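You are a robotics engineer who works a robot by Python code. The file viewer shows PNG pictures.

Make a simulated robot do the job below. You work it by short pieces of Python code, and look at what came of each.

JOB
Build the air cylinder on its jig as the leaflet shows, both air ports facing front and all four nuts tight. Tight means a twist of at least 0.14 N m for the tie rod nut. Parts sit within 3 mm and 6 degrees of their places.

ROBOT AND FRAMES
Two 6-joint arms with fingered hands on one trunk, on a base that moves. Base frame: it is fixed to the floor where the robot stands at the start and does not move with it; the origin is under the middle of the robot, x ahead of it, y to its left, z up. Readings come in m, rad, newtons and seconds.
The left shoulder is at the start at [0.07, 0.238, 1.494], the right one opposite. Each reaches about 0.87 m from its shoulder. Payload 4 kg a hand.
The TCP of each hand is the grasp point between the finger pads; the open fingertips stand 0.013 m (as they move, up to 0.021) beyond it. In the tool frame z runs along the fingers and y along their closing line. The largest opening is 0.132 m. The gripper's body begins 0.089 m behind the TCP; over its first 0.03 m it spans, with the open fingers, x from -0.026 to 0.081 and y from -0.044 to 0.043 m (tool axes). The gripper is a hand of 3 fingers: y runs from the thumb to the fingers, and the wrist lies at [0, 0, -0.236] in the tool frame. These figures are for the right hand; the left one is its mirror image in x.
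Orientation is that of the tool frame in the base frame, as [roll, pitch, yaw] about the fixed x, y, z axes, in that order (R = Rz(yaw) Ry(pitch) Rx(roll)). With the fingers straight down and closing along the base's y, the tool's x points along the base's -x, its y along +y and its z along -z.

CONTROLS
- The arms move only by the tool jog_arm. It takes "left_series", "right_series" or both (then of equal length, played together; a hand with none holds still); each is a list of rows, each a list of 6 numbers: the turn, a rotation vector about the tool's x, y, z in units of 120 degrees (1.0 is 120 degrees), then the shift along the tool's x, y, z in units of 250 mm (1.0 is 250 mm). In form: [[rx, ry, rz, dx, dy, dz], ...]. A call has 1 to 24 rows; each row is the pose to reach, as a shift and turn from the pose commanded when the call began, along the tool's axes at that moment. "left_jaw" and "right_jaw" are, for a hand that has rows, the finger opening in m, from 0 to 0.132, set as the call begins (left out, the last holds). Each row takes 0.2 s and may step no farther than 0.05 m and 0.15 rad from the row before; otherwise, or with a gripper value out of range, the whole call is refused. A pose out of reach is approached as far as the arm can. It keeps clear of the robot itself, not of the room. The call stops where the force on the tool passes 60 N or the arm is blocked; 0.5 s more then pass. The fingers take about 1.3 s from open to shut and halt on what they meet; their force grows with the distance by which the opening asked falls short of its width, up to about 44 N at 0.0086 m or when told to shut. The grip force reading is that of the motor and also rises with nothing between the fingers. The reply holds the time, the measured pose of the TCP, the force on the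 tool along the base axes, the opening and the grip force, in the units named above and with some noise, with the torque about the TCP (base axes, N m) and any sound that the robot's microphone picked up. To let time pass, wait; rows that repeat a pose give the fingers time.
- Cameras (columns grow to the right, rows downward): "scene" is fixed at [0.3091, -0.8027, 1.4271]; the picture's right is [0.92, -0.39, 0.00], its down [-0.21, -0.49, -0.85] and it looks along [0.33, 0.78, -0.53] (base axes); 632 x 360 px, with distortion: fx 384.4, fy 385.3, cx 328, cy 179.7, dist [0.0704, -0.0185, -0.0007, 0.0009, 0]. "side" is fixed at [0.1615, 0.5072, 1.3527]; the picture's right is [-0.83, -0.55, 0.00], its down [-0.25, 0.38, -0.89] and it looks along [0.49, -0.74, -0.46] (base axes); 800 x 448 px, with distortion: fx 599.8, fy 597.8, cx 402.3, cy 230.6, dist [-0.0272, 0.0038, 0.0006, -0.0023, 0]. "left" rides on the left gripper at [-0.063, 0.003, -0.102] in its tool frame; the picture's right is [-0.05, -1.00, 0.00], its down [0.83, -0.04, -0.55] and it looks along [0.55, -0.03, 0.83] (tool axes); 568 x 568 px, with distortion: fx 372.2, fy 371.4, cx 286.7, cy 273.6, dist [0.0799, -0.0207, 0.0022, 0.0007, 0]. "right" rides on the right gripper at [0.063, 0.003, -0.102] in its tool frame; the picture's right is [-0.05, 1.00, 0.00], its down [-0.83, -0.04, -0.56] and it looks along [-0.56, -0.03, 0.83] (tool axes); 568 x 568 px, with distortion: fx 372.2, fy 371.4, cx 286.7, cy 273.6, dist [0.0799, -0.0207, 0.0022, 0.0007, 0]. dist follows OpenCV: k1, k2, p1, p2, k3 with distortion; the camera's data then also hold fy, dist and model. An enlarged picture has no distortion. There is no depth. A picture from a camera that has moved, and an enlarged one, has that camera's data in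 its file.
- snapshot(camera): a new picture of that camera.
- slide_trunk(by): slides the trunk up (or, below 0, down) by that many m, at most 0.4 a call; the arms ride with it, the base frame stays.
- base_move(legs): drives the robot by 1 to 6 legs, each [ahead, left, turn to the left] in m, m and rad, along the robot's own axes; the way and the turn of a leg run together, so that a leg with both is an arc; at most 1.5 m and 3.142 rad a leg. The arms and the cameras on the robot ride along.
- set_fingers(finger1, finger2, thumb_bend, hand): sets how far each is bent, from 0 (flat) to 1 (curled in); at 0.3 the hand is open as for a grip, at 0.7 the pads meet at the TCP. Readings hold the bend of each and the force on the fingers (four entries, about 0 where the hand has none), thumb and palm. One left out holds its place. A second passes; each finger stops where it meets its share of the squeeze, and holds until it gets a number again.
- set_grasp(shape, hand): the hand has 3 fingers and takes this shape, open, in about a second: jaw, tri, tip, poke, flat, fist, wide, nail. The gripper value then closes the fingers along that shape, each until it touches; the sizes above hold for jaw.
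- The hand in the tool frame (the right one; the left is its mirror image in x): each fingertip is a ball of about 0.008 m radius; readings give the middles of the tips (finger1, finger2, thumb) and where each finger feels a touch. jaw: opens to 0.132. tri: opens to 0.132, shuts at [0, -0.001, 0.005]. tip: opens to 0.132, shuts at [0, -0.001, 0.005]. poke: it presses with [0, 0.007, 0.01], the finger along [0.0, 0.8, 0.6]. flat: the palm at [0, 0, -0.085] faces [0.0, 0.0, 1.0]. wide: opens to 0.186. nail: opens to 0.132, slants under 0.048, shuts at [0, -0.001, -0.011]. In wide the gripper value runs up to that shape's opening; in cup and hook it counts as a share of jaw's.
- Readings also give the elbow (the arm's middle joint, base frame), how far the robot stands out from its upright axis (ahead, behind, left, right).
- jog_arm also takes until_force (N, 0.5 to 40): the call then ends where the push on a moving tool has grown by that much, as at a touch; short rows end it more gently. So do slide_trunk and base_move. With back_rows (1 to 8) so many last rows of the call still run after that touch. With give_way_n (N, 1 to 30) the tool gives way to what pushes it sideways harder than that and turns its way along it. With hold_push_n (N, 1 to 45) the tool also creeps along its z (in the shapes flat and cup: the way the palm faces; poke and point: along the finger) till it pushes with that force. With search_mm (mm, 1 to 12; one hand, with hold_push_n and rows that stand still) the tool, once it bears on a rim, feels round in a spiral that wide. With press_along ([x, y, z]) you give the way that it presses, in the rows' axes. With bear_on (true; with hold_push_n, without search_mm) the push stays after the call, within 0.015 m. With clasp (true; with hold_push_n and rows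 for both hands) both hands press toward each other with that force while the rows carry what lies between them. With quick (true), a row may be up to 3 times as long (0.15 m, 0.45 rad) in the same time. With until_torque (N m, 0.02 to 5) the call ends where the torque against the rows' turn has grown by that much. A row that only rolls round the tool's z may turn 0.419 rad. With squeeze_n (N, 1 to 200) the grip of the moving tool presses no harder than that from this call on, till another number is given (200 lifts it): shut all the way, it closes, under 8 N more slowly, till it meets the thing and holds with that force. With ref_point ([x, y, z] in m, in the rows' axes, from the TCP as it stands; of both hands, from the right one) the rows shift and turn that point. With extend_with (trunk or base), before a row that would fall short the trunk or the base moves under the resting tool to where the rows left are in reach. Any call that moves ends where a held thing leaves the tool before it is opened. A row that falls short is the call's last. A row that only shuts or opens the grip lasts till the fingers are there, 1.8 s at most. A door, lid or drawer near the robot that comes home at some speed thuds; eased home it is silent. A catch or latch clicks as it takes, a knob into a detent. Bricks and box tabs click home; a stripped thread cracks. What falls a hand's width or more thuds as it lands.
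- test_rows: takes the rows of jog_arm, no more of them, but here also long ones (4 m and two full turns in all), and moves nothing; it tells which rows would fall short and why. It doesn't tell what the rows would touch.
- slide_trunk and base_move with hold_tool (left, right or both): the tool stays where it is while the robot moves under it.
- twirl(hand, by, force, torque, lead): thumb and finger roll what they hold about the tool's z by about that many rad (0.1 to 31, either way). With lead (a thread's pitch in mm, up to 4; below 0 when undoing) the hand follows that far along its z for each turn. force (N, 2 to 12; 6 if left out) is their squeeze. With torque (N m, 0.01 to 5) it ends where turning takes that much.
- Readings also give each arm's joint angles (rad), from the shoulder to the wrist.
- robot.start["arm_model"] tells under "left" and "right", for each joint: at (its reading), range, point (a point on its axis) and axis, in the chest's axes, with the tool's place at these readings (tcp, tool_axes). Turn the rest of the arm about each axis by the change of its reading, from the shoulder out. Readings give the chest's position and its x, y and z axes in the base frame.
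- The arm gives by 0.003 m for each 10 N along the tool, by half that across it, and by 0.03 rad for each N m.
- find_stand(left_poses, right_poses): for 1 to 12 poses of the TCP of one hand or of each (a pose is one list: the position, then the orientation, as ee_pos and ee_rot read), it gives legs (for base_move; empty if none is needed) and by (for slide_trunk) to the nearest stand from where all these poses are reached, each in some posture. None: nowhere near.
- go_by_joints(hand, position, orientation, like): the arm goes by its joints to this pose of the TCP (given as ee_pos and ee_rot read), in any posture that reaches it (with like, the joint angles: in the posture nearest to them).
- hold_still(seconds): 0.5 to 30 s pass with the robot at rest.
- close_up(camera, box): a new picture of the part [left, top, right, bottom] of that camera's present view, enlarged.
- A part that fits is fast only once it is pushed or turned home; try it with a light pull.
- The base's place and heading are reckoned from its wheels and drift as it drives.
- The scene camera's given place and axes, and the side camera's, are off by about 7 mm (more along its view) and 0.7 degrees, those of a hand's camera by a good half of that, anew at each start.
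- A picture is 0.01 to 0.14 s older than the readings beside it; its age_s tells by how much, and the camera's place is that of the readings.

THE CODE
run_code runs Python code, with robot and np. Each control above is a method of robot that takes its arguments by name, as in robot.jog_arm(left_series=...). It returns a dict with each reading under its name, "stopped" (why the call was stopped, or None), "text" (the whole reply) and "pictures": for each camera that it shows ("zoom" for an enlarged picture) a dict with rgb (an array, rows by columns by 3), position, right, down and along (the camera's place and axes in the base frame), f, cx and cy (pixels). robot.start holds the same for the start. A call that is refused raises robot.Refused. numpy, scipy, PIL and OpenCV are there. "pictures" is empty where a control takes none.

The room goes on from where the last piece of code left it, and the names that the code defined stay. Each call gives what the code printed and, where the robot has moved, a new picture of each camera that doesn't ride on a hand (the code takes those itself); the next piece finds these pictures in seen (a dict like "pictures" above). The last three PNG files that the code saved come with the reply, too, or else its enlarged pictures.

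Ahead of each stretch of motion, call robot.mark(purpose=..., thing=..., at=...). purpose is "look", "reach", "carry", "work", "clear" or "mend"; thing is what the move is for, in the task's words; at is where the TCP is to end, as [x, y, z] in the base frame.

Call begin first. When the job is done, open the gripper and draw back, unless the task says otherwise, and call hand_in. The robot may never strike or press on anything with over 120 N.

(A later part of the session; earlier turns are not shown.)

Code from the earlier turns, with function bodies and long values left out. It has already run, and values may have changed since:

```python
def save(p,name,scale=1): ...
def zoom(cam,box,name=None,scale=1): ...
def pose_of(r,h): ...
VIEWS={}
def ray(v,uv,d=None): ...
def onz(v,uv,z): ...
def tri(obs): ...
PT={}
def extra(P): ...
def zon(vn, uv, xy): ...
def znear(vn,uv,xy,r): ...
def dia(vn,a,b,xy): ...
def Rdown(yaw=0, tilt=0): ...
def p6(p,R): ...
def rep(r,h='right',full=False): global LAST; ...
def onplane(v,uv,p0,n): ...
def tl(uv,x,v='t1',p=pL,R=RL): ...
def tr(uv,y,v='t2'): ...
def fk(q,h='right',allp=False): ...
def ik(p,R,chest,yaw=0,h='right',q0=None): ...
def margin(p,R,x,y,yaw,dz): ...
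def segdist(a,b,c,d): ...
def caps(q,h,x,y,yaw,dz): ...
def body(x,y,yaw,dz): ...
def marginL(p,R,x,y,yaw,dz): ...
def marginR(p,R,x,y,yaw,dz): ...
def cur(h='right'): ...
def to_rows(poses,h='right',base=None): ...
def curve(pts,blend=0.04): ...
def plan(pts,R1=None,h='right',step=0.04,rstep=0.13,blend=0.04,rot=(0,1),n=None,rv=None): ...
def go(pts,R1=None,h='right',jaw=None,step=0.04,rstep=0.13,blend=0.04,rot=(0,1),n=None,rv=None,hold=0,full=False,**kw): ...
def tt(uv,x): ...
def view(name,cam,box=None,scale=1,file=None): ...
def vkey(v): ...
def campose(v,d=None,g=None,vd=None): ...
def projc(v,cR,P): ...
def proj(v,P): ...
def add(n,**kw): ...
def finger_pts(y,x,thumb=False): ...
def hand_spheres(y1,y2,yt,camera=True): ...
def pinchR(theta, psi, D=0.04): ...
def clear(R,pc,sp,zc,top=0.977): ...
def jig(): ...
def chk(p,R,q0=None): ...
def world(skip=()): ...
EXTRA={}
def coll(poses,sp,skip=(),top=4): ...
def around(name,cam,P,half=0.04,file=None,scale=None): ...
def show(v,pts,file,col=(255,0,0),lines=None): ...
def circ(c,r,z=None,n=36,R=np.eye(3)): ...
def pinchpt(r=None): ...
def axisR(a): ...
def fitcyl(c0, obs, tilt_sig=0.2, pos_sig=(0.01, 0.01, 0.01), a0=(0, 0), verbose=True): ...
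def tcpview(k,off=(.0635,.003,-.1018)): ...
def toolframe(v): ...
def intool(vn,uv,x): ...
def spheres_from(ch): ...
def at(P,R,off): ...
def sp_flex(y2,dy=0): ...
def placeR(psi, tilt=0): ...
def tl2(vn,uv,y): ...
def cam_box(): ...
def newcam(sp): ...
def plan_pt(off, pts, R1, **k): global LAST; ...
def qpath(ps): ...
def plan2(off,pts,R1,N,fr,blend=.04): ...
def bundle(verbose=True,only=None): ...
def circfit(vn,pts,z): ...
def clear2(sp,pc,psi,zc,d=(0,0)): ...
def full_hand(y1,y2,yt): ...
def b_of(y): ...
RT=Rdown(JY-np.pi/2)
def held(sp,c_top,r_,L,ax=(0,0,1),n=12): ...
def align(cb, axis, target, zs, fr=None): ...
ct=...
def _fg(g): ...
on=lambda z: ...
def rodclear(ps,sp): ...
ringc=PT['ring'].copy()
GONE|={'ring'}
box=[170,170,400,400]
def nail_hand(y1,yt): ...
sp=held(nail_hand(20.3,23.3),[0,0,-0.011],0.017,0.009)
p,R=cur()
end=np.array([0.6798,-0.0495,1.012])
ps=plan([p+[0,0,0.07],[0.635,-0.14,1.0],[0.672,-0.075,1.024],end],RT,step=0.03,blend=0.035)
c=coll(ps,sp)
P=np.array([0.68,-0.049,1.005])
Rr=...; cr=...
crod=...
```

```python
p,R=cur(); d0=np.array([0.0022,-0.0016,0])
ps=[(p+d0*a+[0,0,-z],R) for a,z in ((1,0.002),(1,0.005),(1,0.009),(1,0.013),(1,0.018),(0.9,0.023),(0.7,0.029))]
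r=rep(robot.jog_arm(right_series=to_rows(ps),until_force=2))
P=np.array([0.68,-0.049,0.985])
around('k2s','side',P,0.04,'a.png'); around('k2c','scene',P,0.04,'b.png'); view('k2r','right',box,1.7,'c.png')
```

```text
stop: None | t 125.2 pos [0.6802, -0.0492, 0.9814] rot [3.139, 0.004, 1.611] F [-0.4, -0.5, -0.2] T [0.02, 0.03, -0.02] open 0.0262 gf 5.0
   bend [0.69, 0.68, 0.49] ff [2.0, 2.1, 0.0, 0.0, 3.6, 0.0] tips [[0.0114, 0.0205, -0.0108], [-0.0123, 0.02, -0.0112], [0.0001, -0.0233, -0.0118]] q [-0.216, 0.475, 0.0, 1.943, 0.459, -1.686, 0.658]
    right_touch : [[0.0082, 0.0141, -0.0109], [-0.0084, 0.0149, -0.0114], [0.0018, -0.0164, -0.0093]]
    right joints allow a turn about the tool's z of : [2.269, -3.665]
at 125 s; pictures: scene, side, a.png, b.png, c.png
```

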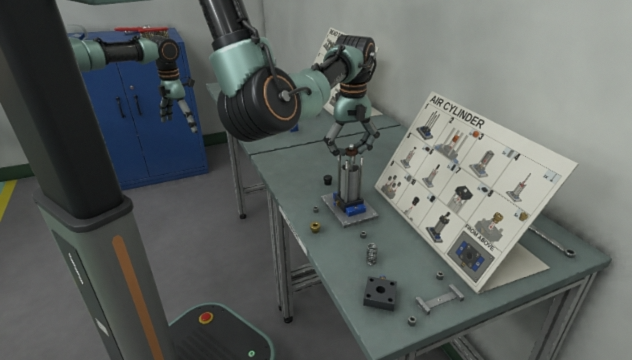

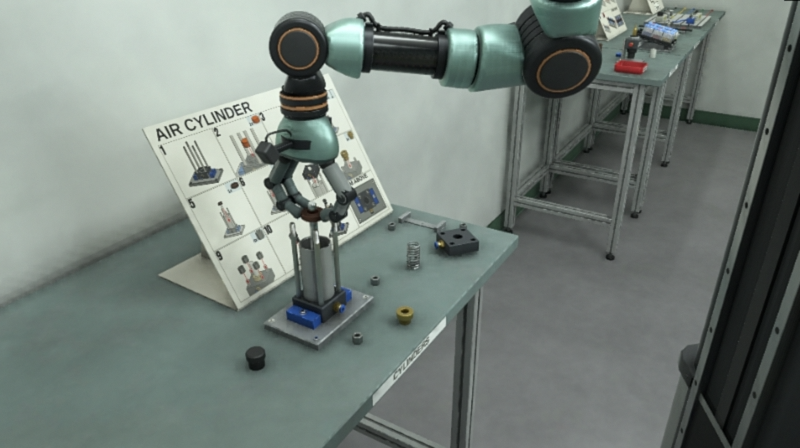

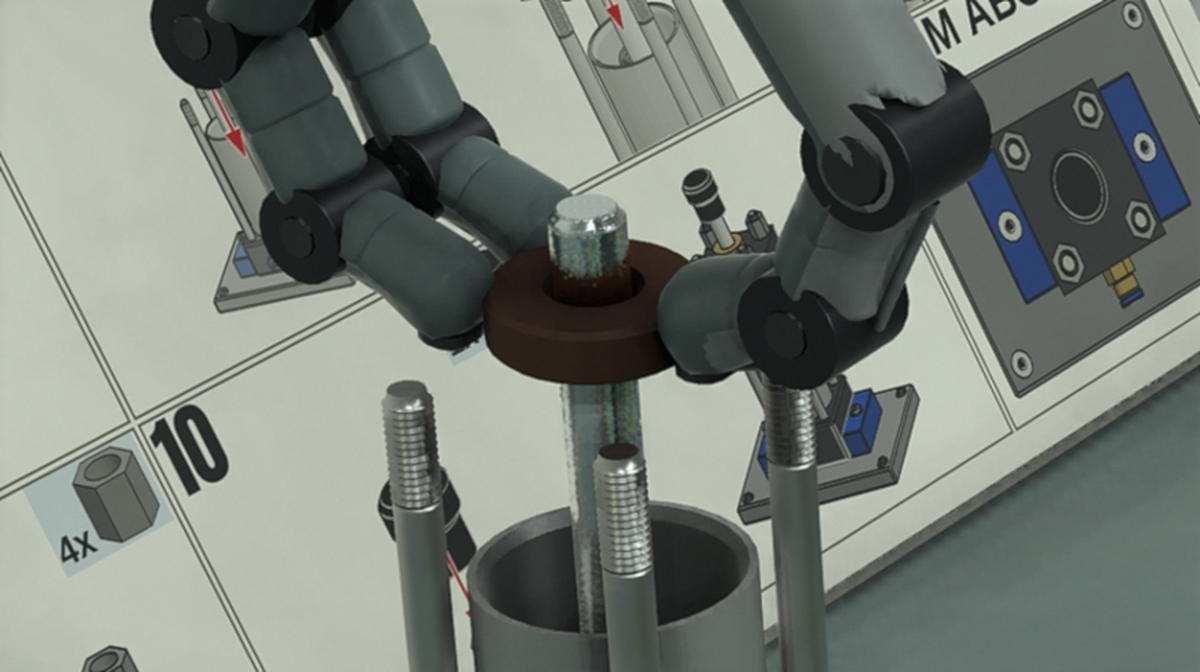

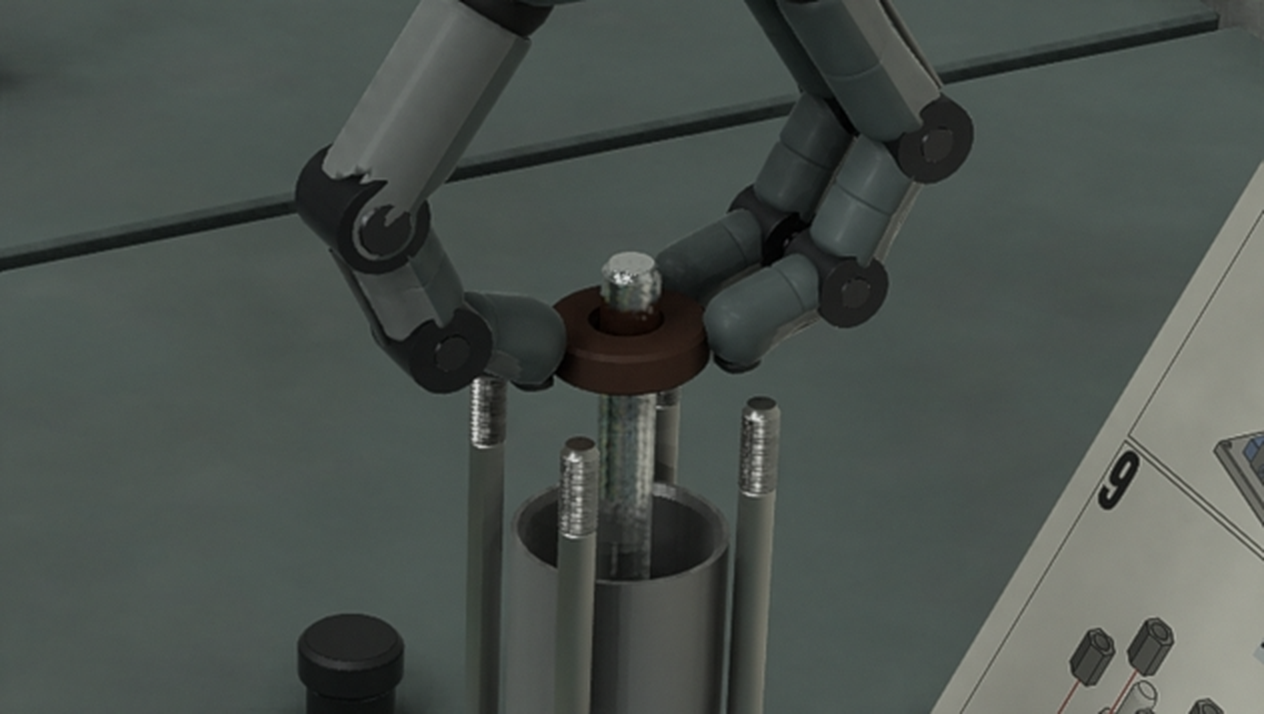

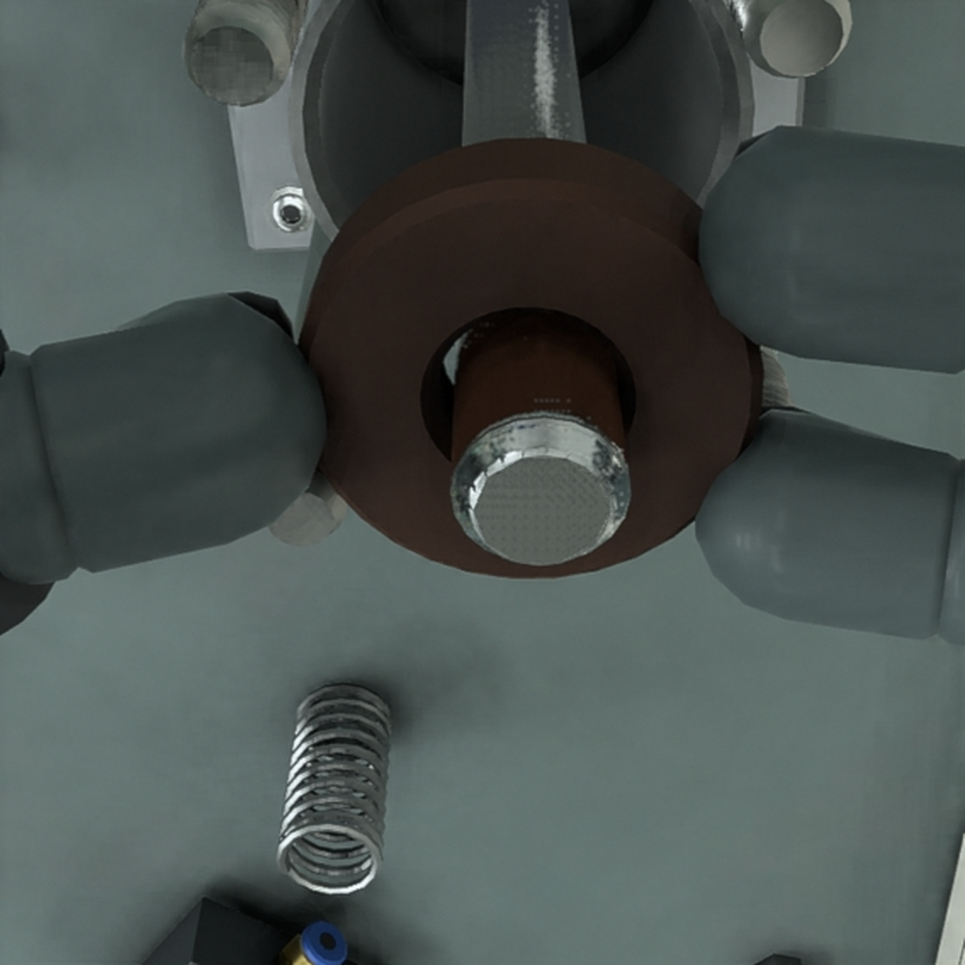

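```python
robot.mark(purpose='clear',thing='brown ring',at=[0.68,-0.049,0.9814])
r=rep(robot.jog_arm(right_series=[[0]*6],right_jaw=0.04),full=False)
around('k3s','side',P,0.04,'a.png'); around('k3c','scene',P,0.04,'b.png'); around('k3r','right',[0.68,-0.049,0.93],0.04,'c.png')
```

```text
stop: None | t 126.7 pos [0.6806, -0.0492, 0.9815] rot [3.139, 0.004, 1.611] F [0.6, 0.4, -1.3] T [0.01, -0.01, -0.01] open 0.04 gf 0.1
   bend [0.62, 0.62, 0.44] ff [0.0, 0.0, 0.0, 0.0, 0.0, 0.0] tips [[0.0117, 0.0283, -0.0113], [-0.0107, 0.0279, -0.0106], [0.0001, -0.0286, -0.0115]] q [-0.216, 0.475, 0.0, 1.943, 0.461, -1.686, 0.658]
    left_mean force : [-0.08, -0.12, -0.06]
    right_mean force : [-0.09, -0.03, -0.11]
    right joints allow a turn about the tool's z of : [2.269, -3.665]
at 127 s; pictures: scene, side, a.png, b.png, c.png
```

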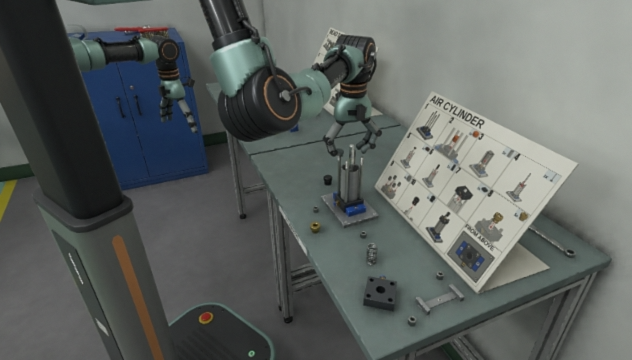

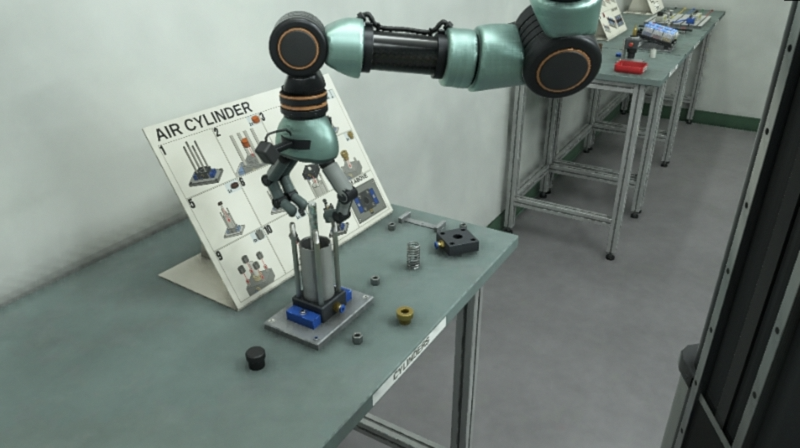

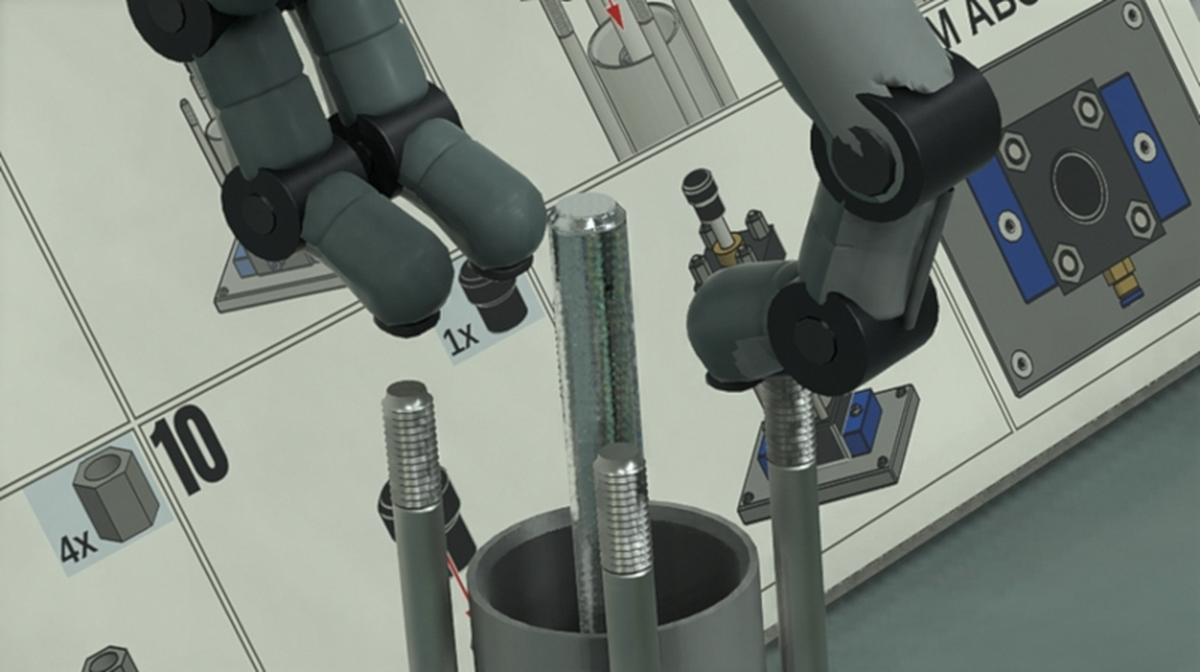

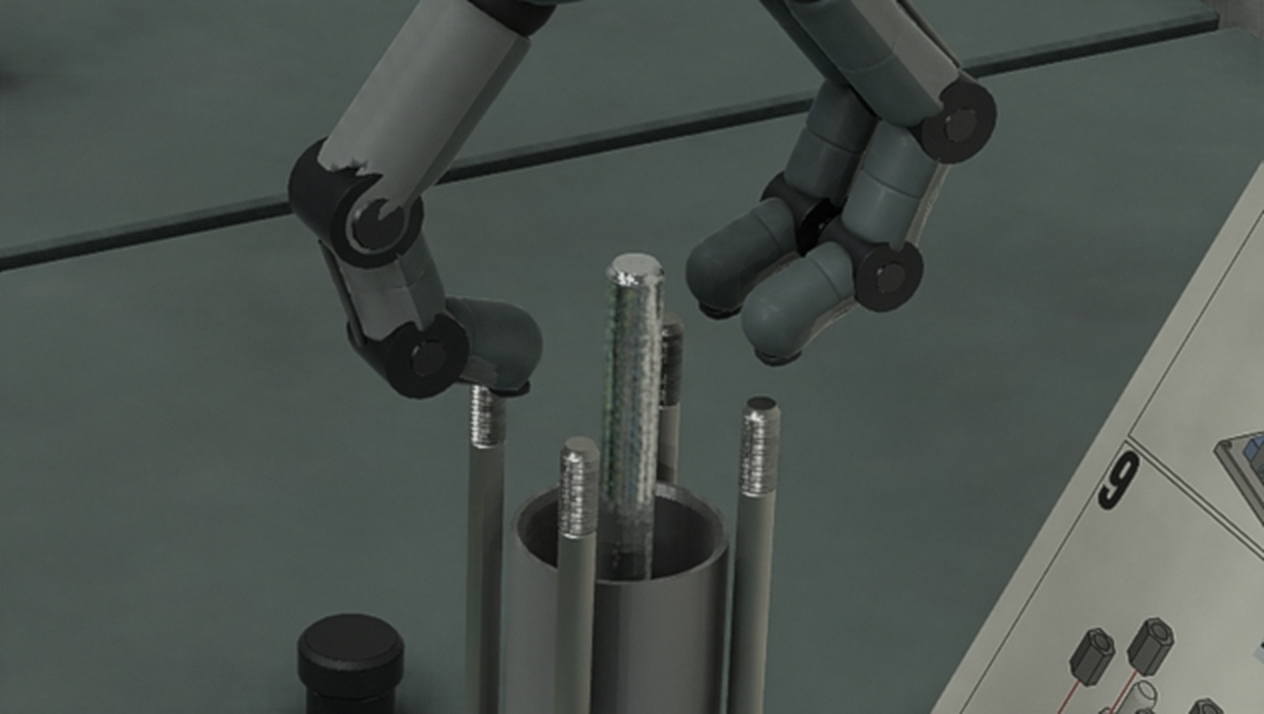

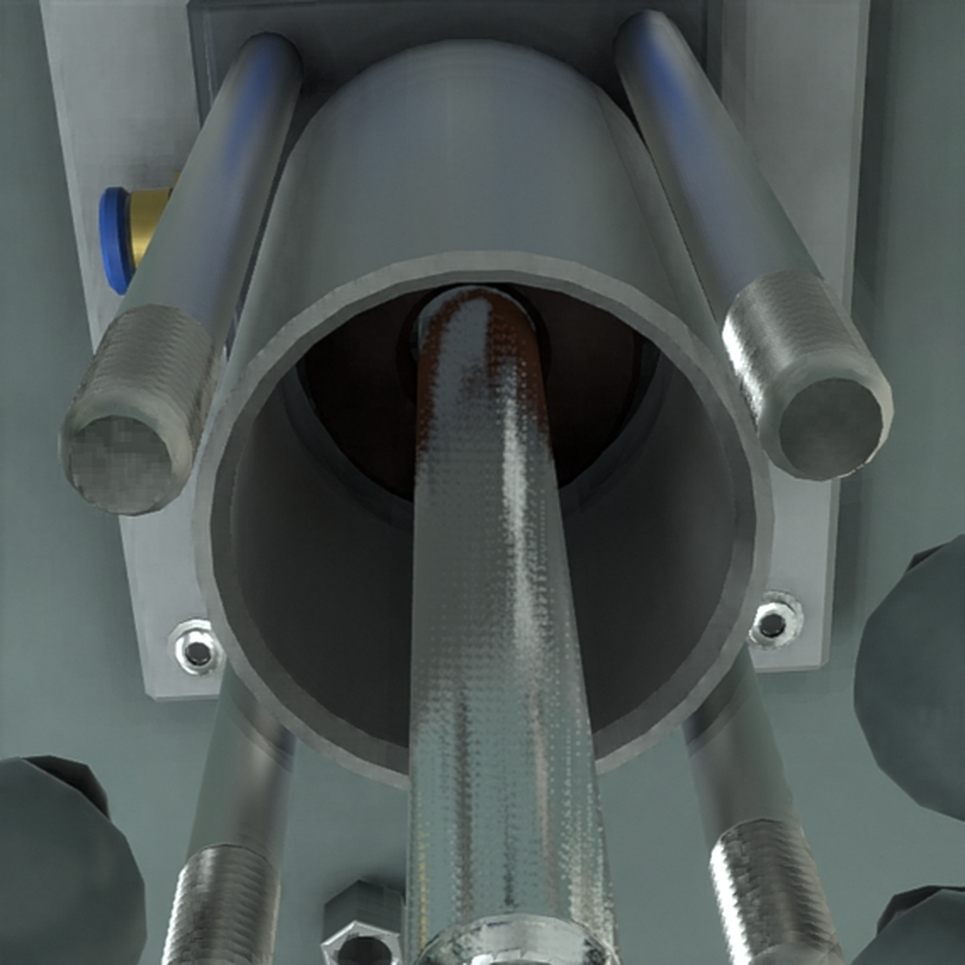

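```python
show('k3r',[],'a.png',lines=[circ([0.6803,-0.0497,0.893],0.017),circ([*ct[:2],0.9439],0.0227)])
EXTRA['prodJ']=(np.array([0.6807,-0.0500]),0.006,1.006)
p,R=cur(); spr=PT['spring'].copy()
end=at([spr[0],spr[1],0.842],RT,np.array([0,0.0013,0]))
ps=plan([p+[0,-0.008,0.018],[0.672,-0.11,0.995],[end[0]+.003,end[1]+.02,0.915],[end[0],end[1],0.875],end],RT,step=0.03,blend=0.025)
qpath(ps); c=coll(ps,nail_hand(26.5,27.5)); print(len(ps)); print(robot.test_rows(right_series=to_rows(ps))['text'])
```

```text
q min [-0.68  0.51  0.    1.47  0.49 -1.7   0.41  0.  ] max [-0.22  0.99  0.    2.    0.86 -0.96  0.8   0.  ] max step [0.09 0.13 0.   0.1  0.1  0.12 0.1  0.  ]
clearance [('tr_pm', (6.4, 'f2nail', 0)), ('spring', (8.2, 'f2', 11)), ('tr_pp', (8.4, 'f1nail', 0)), ('prodJ', (9.9, 'f1', 1))]
12
every row is in reach
right fingertips at the last pose, as now bent (base frame): [[0.667, -0.236, 0.854], [0.668, -0.26, 0.854], [0.611, -0.25, 0.855]]
at 127 s; pictures: scene, side, a.png
```

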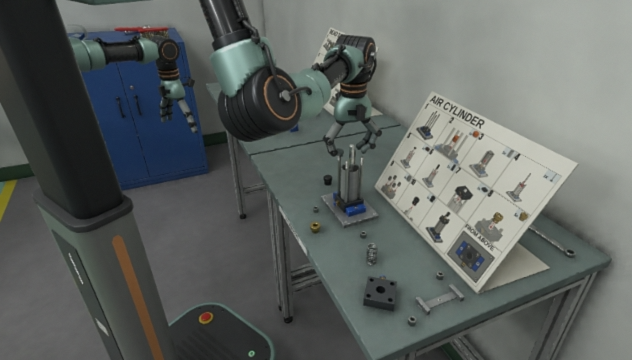

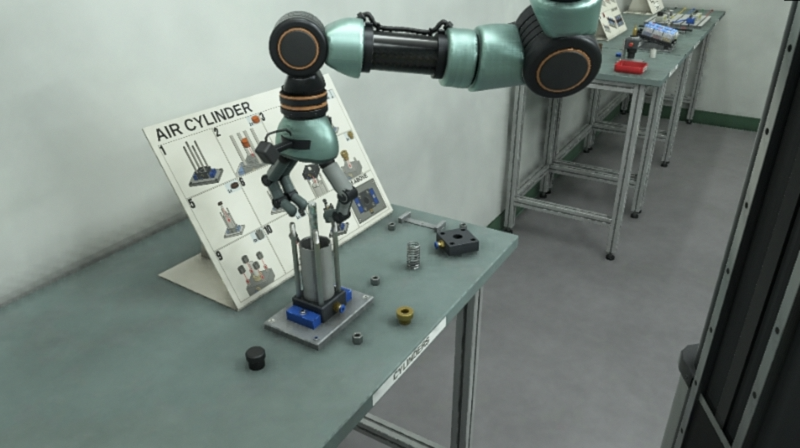

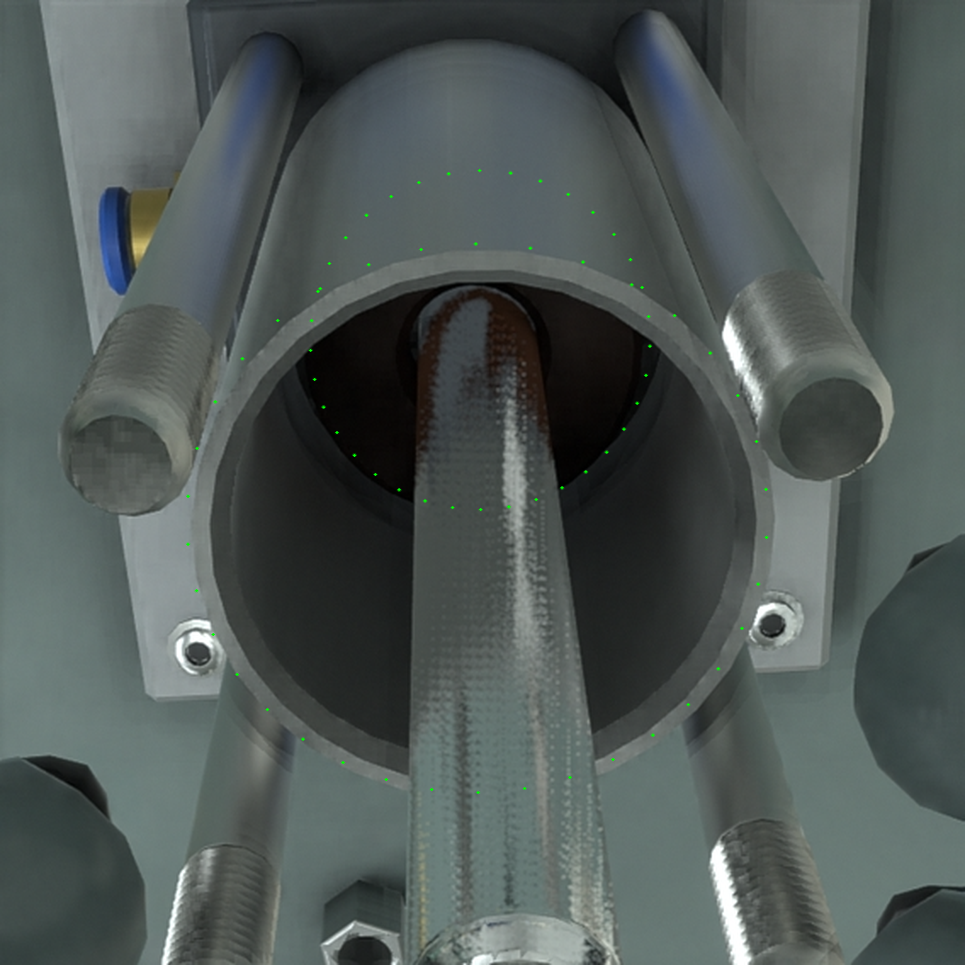

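```python
robot.mark(purpose='reach',thing='spring',at=[float(a) for a in end])
r=rep(robot.jog_arm(right_series=to_rows(ps)))
P=spr-[0,0,.012]
around('l1s','side',P,0.04,'a.png'); around('l1c','scene',P,0.04,'b.png'); view('l1r','right',box,1.7,'c.png'); print(pinchpt()-spr)
```

```text
stop: None | t 129.8 pos [0.6391, -0.2502, 0.8434] rot [3.14, 0.001, 1.61] F [0.5, -0.4, 0.0] T [-0.01, 0.02, 0.01] open 0.0398 gf 0.1
   bend [0.62, 0.62, 0.45] ff [0.0, 0.0, 0.0, 0.0, 0.1, 0.0] tips [[0.0117, 0.0283, -0.0113], [-0.0107, 0.0279, -0.0106], [0.0001, -0.0286, -0.0115]] q [-0.55, 0.75, 0.0, 1.482, 0.789, -0.956, 0.419]
    right joints allow a turn about the tool's z of : [2.443, -3.316]
[[ 0.0258  0.011  -0.0069]
 [ 0.0263 -0.0114 -0.0076]
 [-0.0306 -0.0028 -0.0068]]
at 130 s; pictures: scene, side, a.png, b.png, c.png
```

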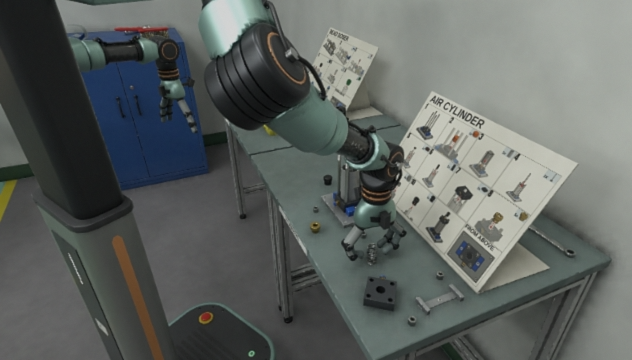

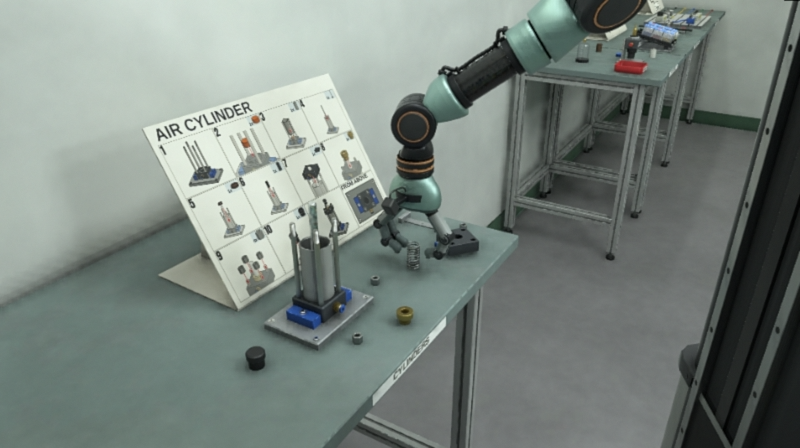

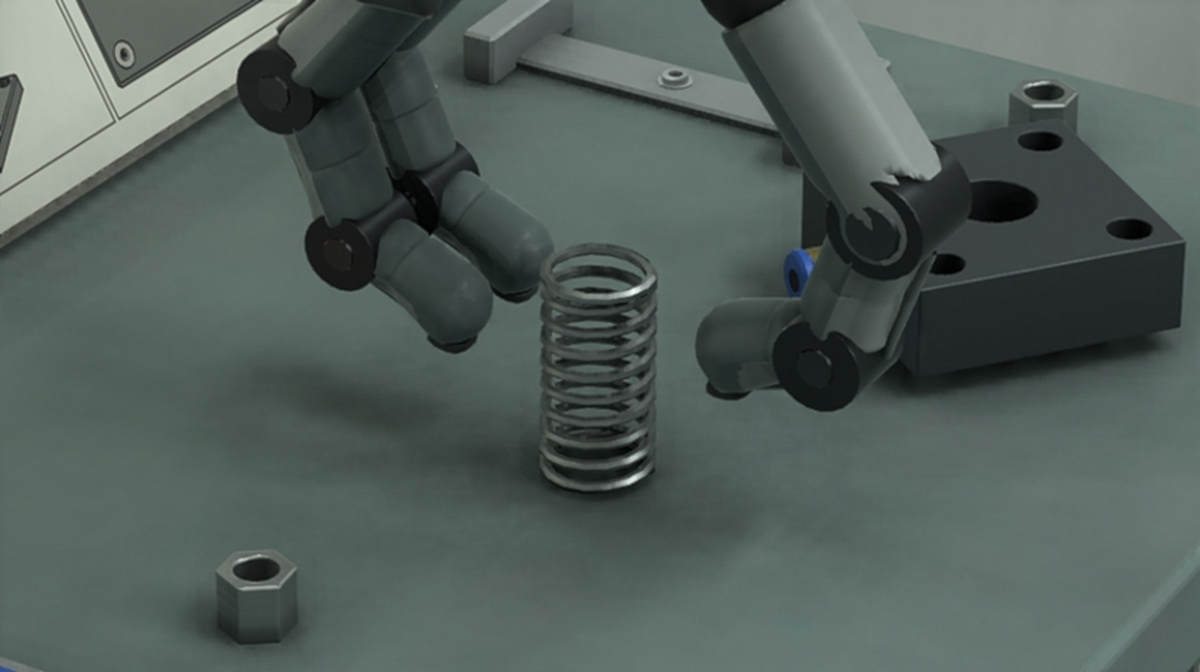

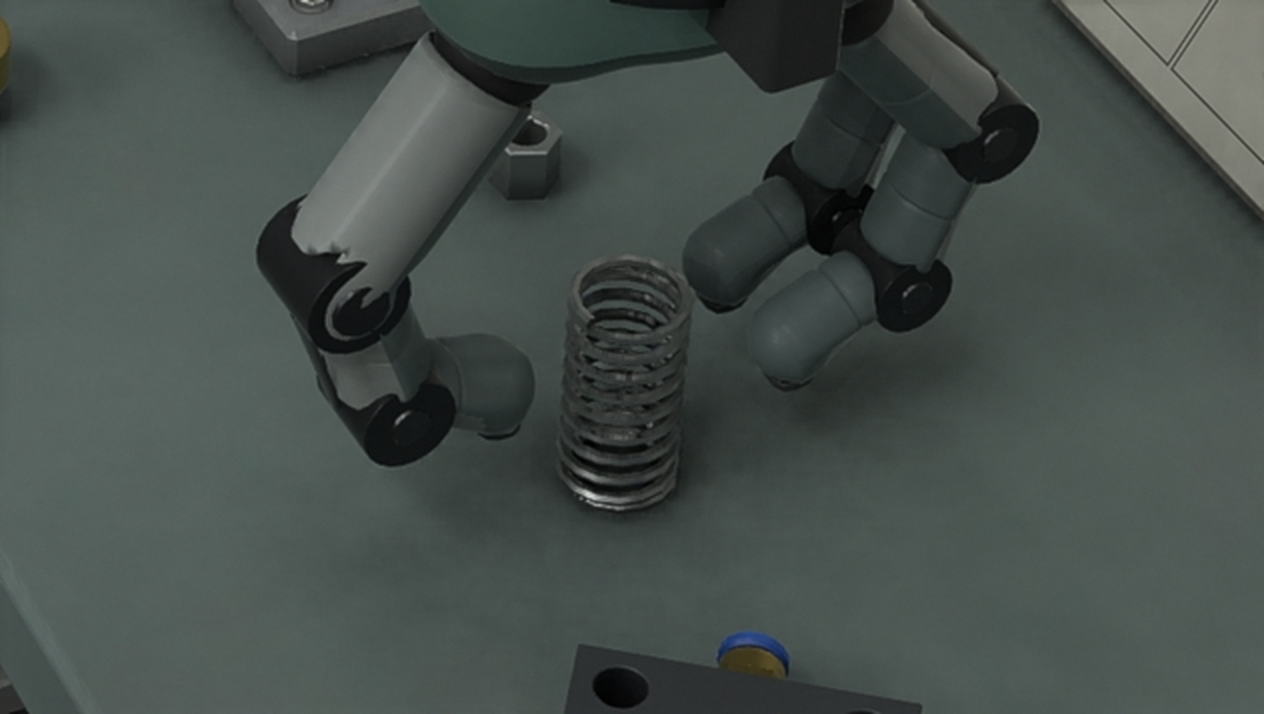

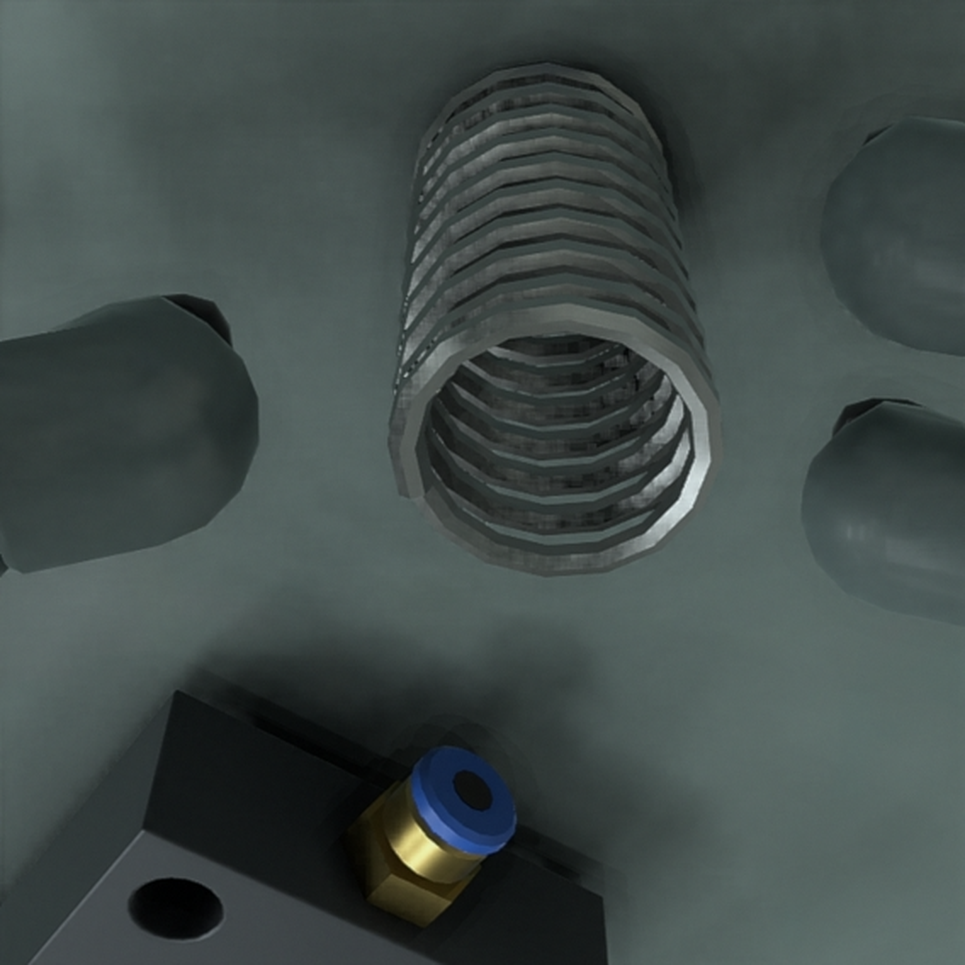

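```python
th=tri({'l1s':(738,344),'l1c':(487,382)}); f1=tri({'l1s':(453,303),'l1c':(723,261)}); f2=tri({'l1s':(516,252),'l1c':(790,340)})
sc=tri({'l1s':(599,273),'l1c':(631,299)}); print(f1-sc,f2-sc,th-sc, 'mid',((f1+f2)/2+th)/2-sc)
v=VIEWS['l1r']; p,R=toolframe(v); P_=onz(v,(556,438),sc[2]); print('in tool',R.T@(P_-p))
e=((f1+f2)/2+th)/2-sc+[0.002,0,0]
if np.linalg.norm(e[:2])<0.0016:
    r=rep(robot.jog_arm(right_series=[[0]*6]*2,right_jaw=0.0,squeeze_n=5))
    around('l2s','side',P,0.04,'a.png'); around('l2c','scene',P,0.04,'b.png'); view('l2r','right',box,1.7,'c.png')
```

```text
[ 0.0259  0.0114 -0.009 ] [ 0.0268 -0.0121 -0.0088] [-0.0297 -0.0023 -0.0075] mid [-0.0017 -0.0013 -0.0082]
in tool [ 0.0019  0.0006 -0.0181]
stop: None | t 131.5 pos [0.639, -0.2502, 0.8434] rot [3.14, 0.001, 1.61] F [0.5, -0.2, -0.1] T [-0.01, 0.01, 0.03] open 0.0147 gf 2.9
   bend [0.72, 0.72, 0.53] ff [1.7, 0.9, 0.1, 0.0, 2.5, 0.0] tips [[0.012, 0.0152, -0.0104], [-0.0122, 0.0137, -0.0111], [0.0002, -0.0193, -0.0126]] q [-0.55, 0.752, 0.0, 1.482, 0.789, -0.956, 0.419]
    left_mean force : [-0.01, -0.05, -0.02]
    right_mean force : [0.02, -0.09, 0.14]
    right_touch : [[0.0082, 0.0089, -0.0094], [-0.0066, 0.0074, -0.0102], [0.0007, -0.0125, -0.0118]]
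    right joints allow a turn about the tool's z of : [2.443, -3.316]
at 132 s; pictures: scene, side, a.png, b.png, c.png
```

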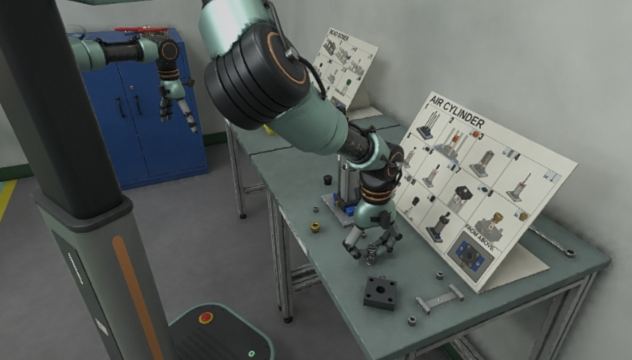

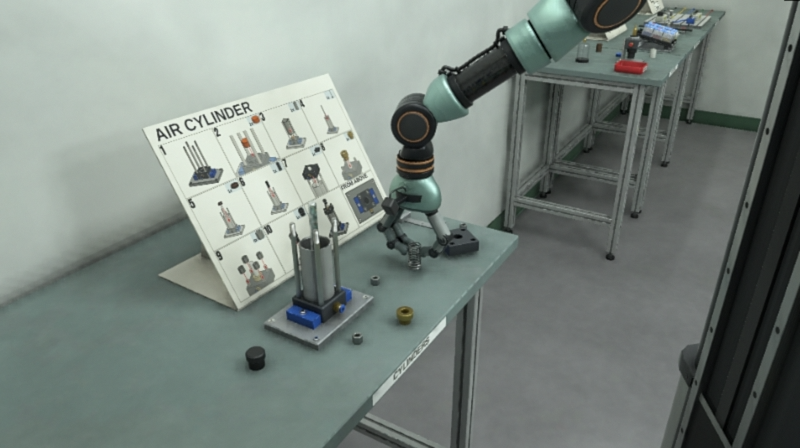

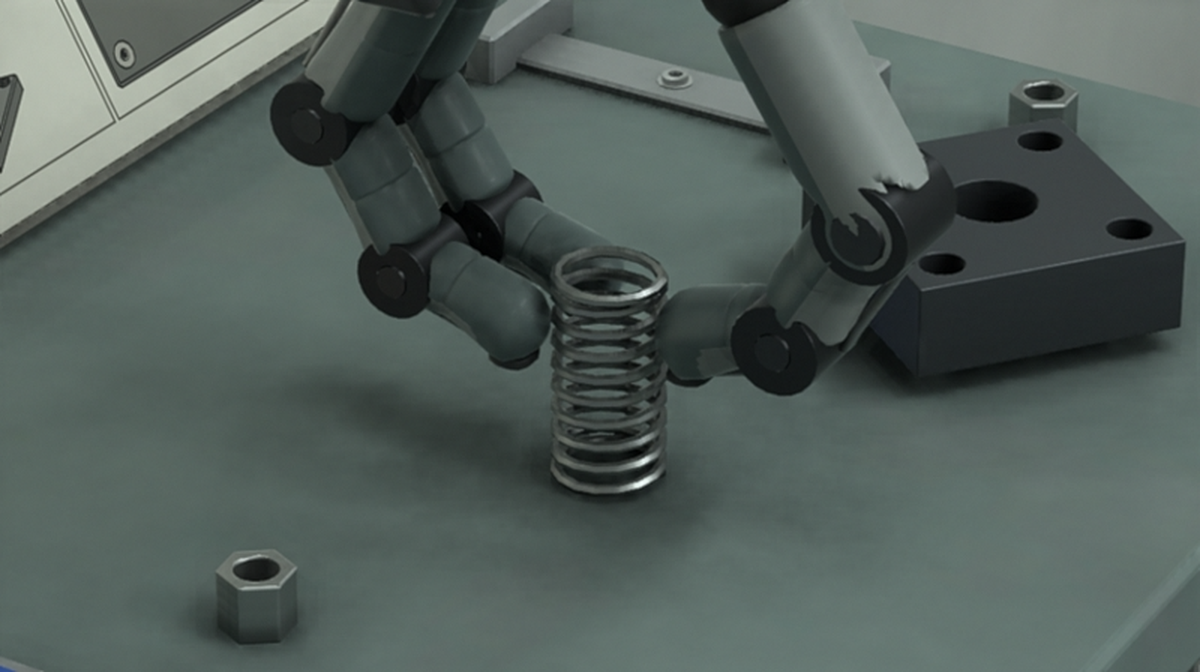

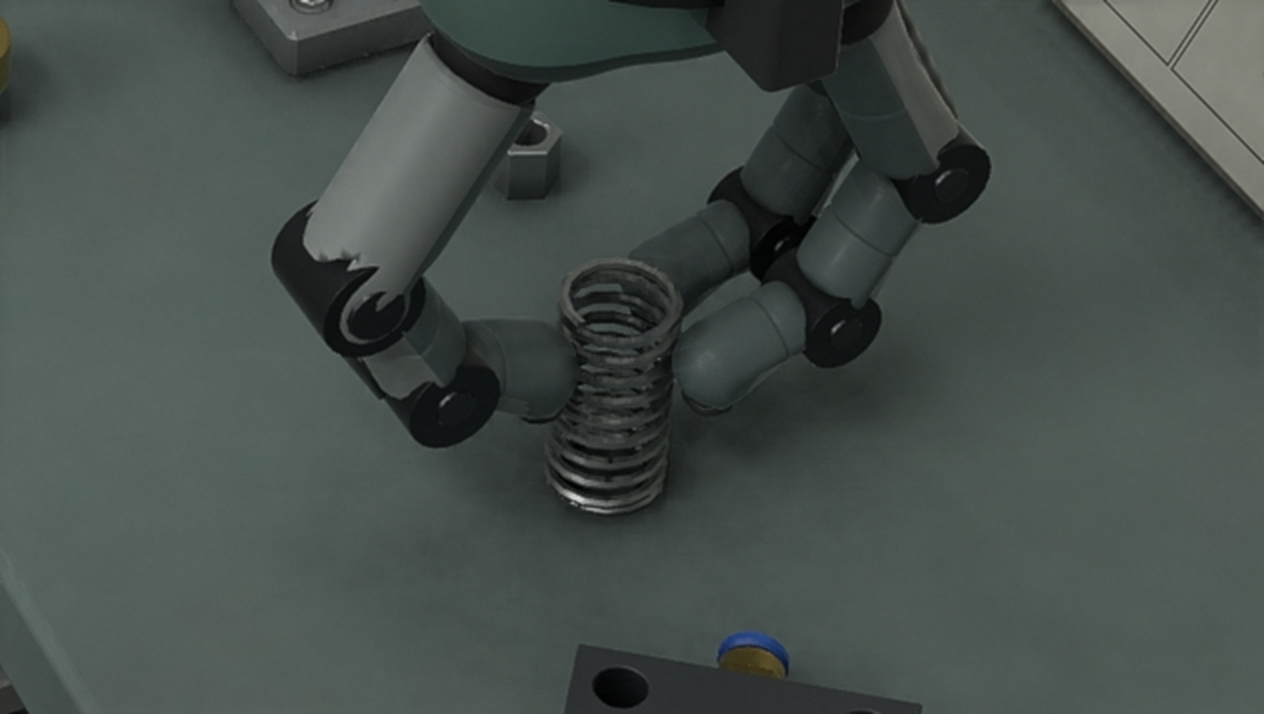

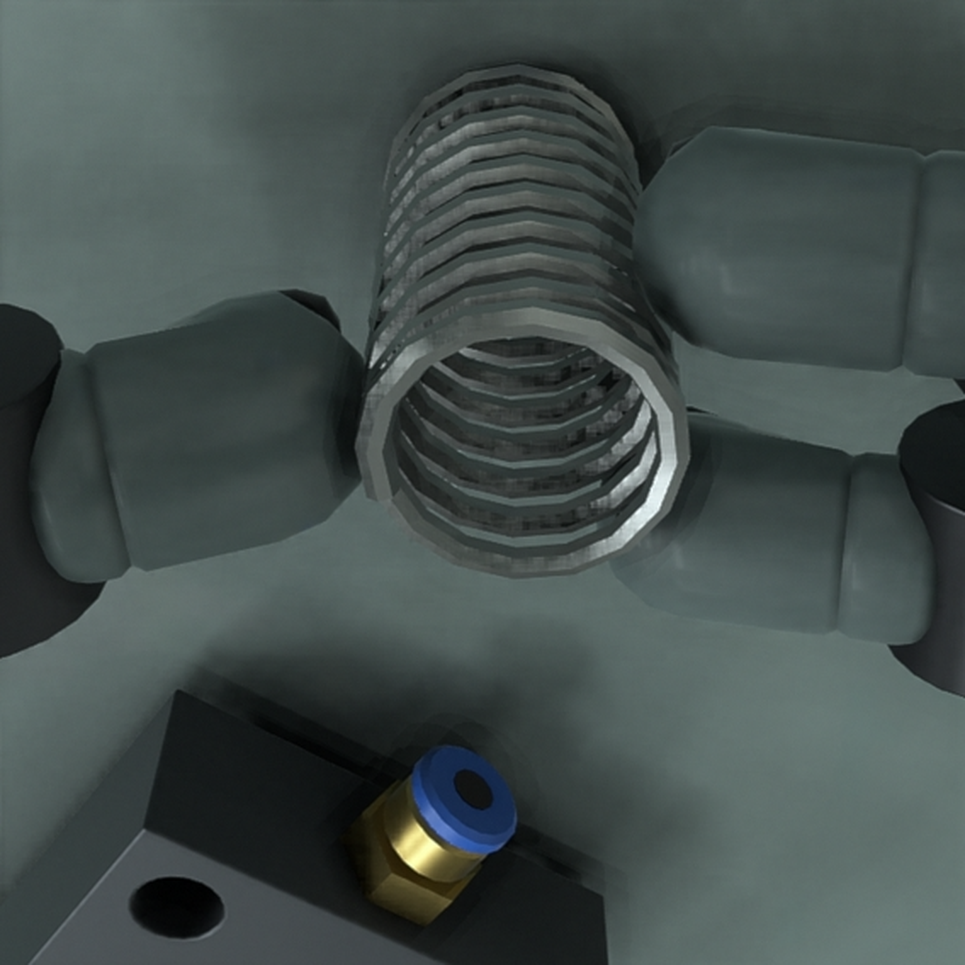

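```python
GONE|={'spring'}
robot.mark(purpose='carry',thing='spring',at=[0.681,-0.05,0.983])
p,R=cur(); r=go([p+[0,0.002,0.03]],RT,n=4)
P=spr+[0,0,.018]
around('l3s','side',P,0.04,'a.png'); around('l3c','scene',P,0.04,'b.png'); view('l3r','right',box,1.7,'c.png')
```

```text
stop: None | t 132.6 pos [0.6407, -0.2473, 0.8728] rot [3.138, 0.001, 1.61] F [0.5, -0.5, 0.4] T [-0.02, 0.01, 0.01] open 0.014 gf 3.7
   bend [0.71, 0.72, 0.54] ff [2.3, 1.2, 0.1, 0.1, 3.4, 0.0] tips [[0.0116, 0.0144, -0.0096], [-0.0122, 0.0137, -0.0111], [0.0006, -0.0179, -0.012]] q [-0.627, 0.85, 0.0, 1.604, 0.829, -0.965, 0.524]
    right_touch : [[0.0084, 0.0089, -0.0076], [-0.0067, 0.0069, -0.0083], [0.0004, -0.0108, -0.0119]]
    right joints allow a turn about the tool's z of : [2.443, -3.491]
at 133 s; pictures: scene, side, a.png, b.png, c.png
```

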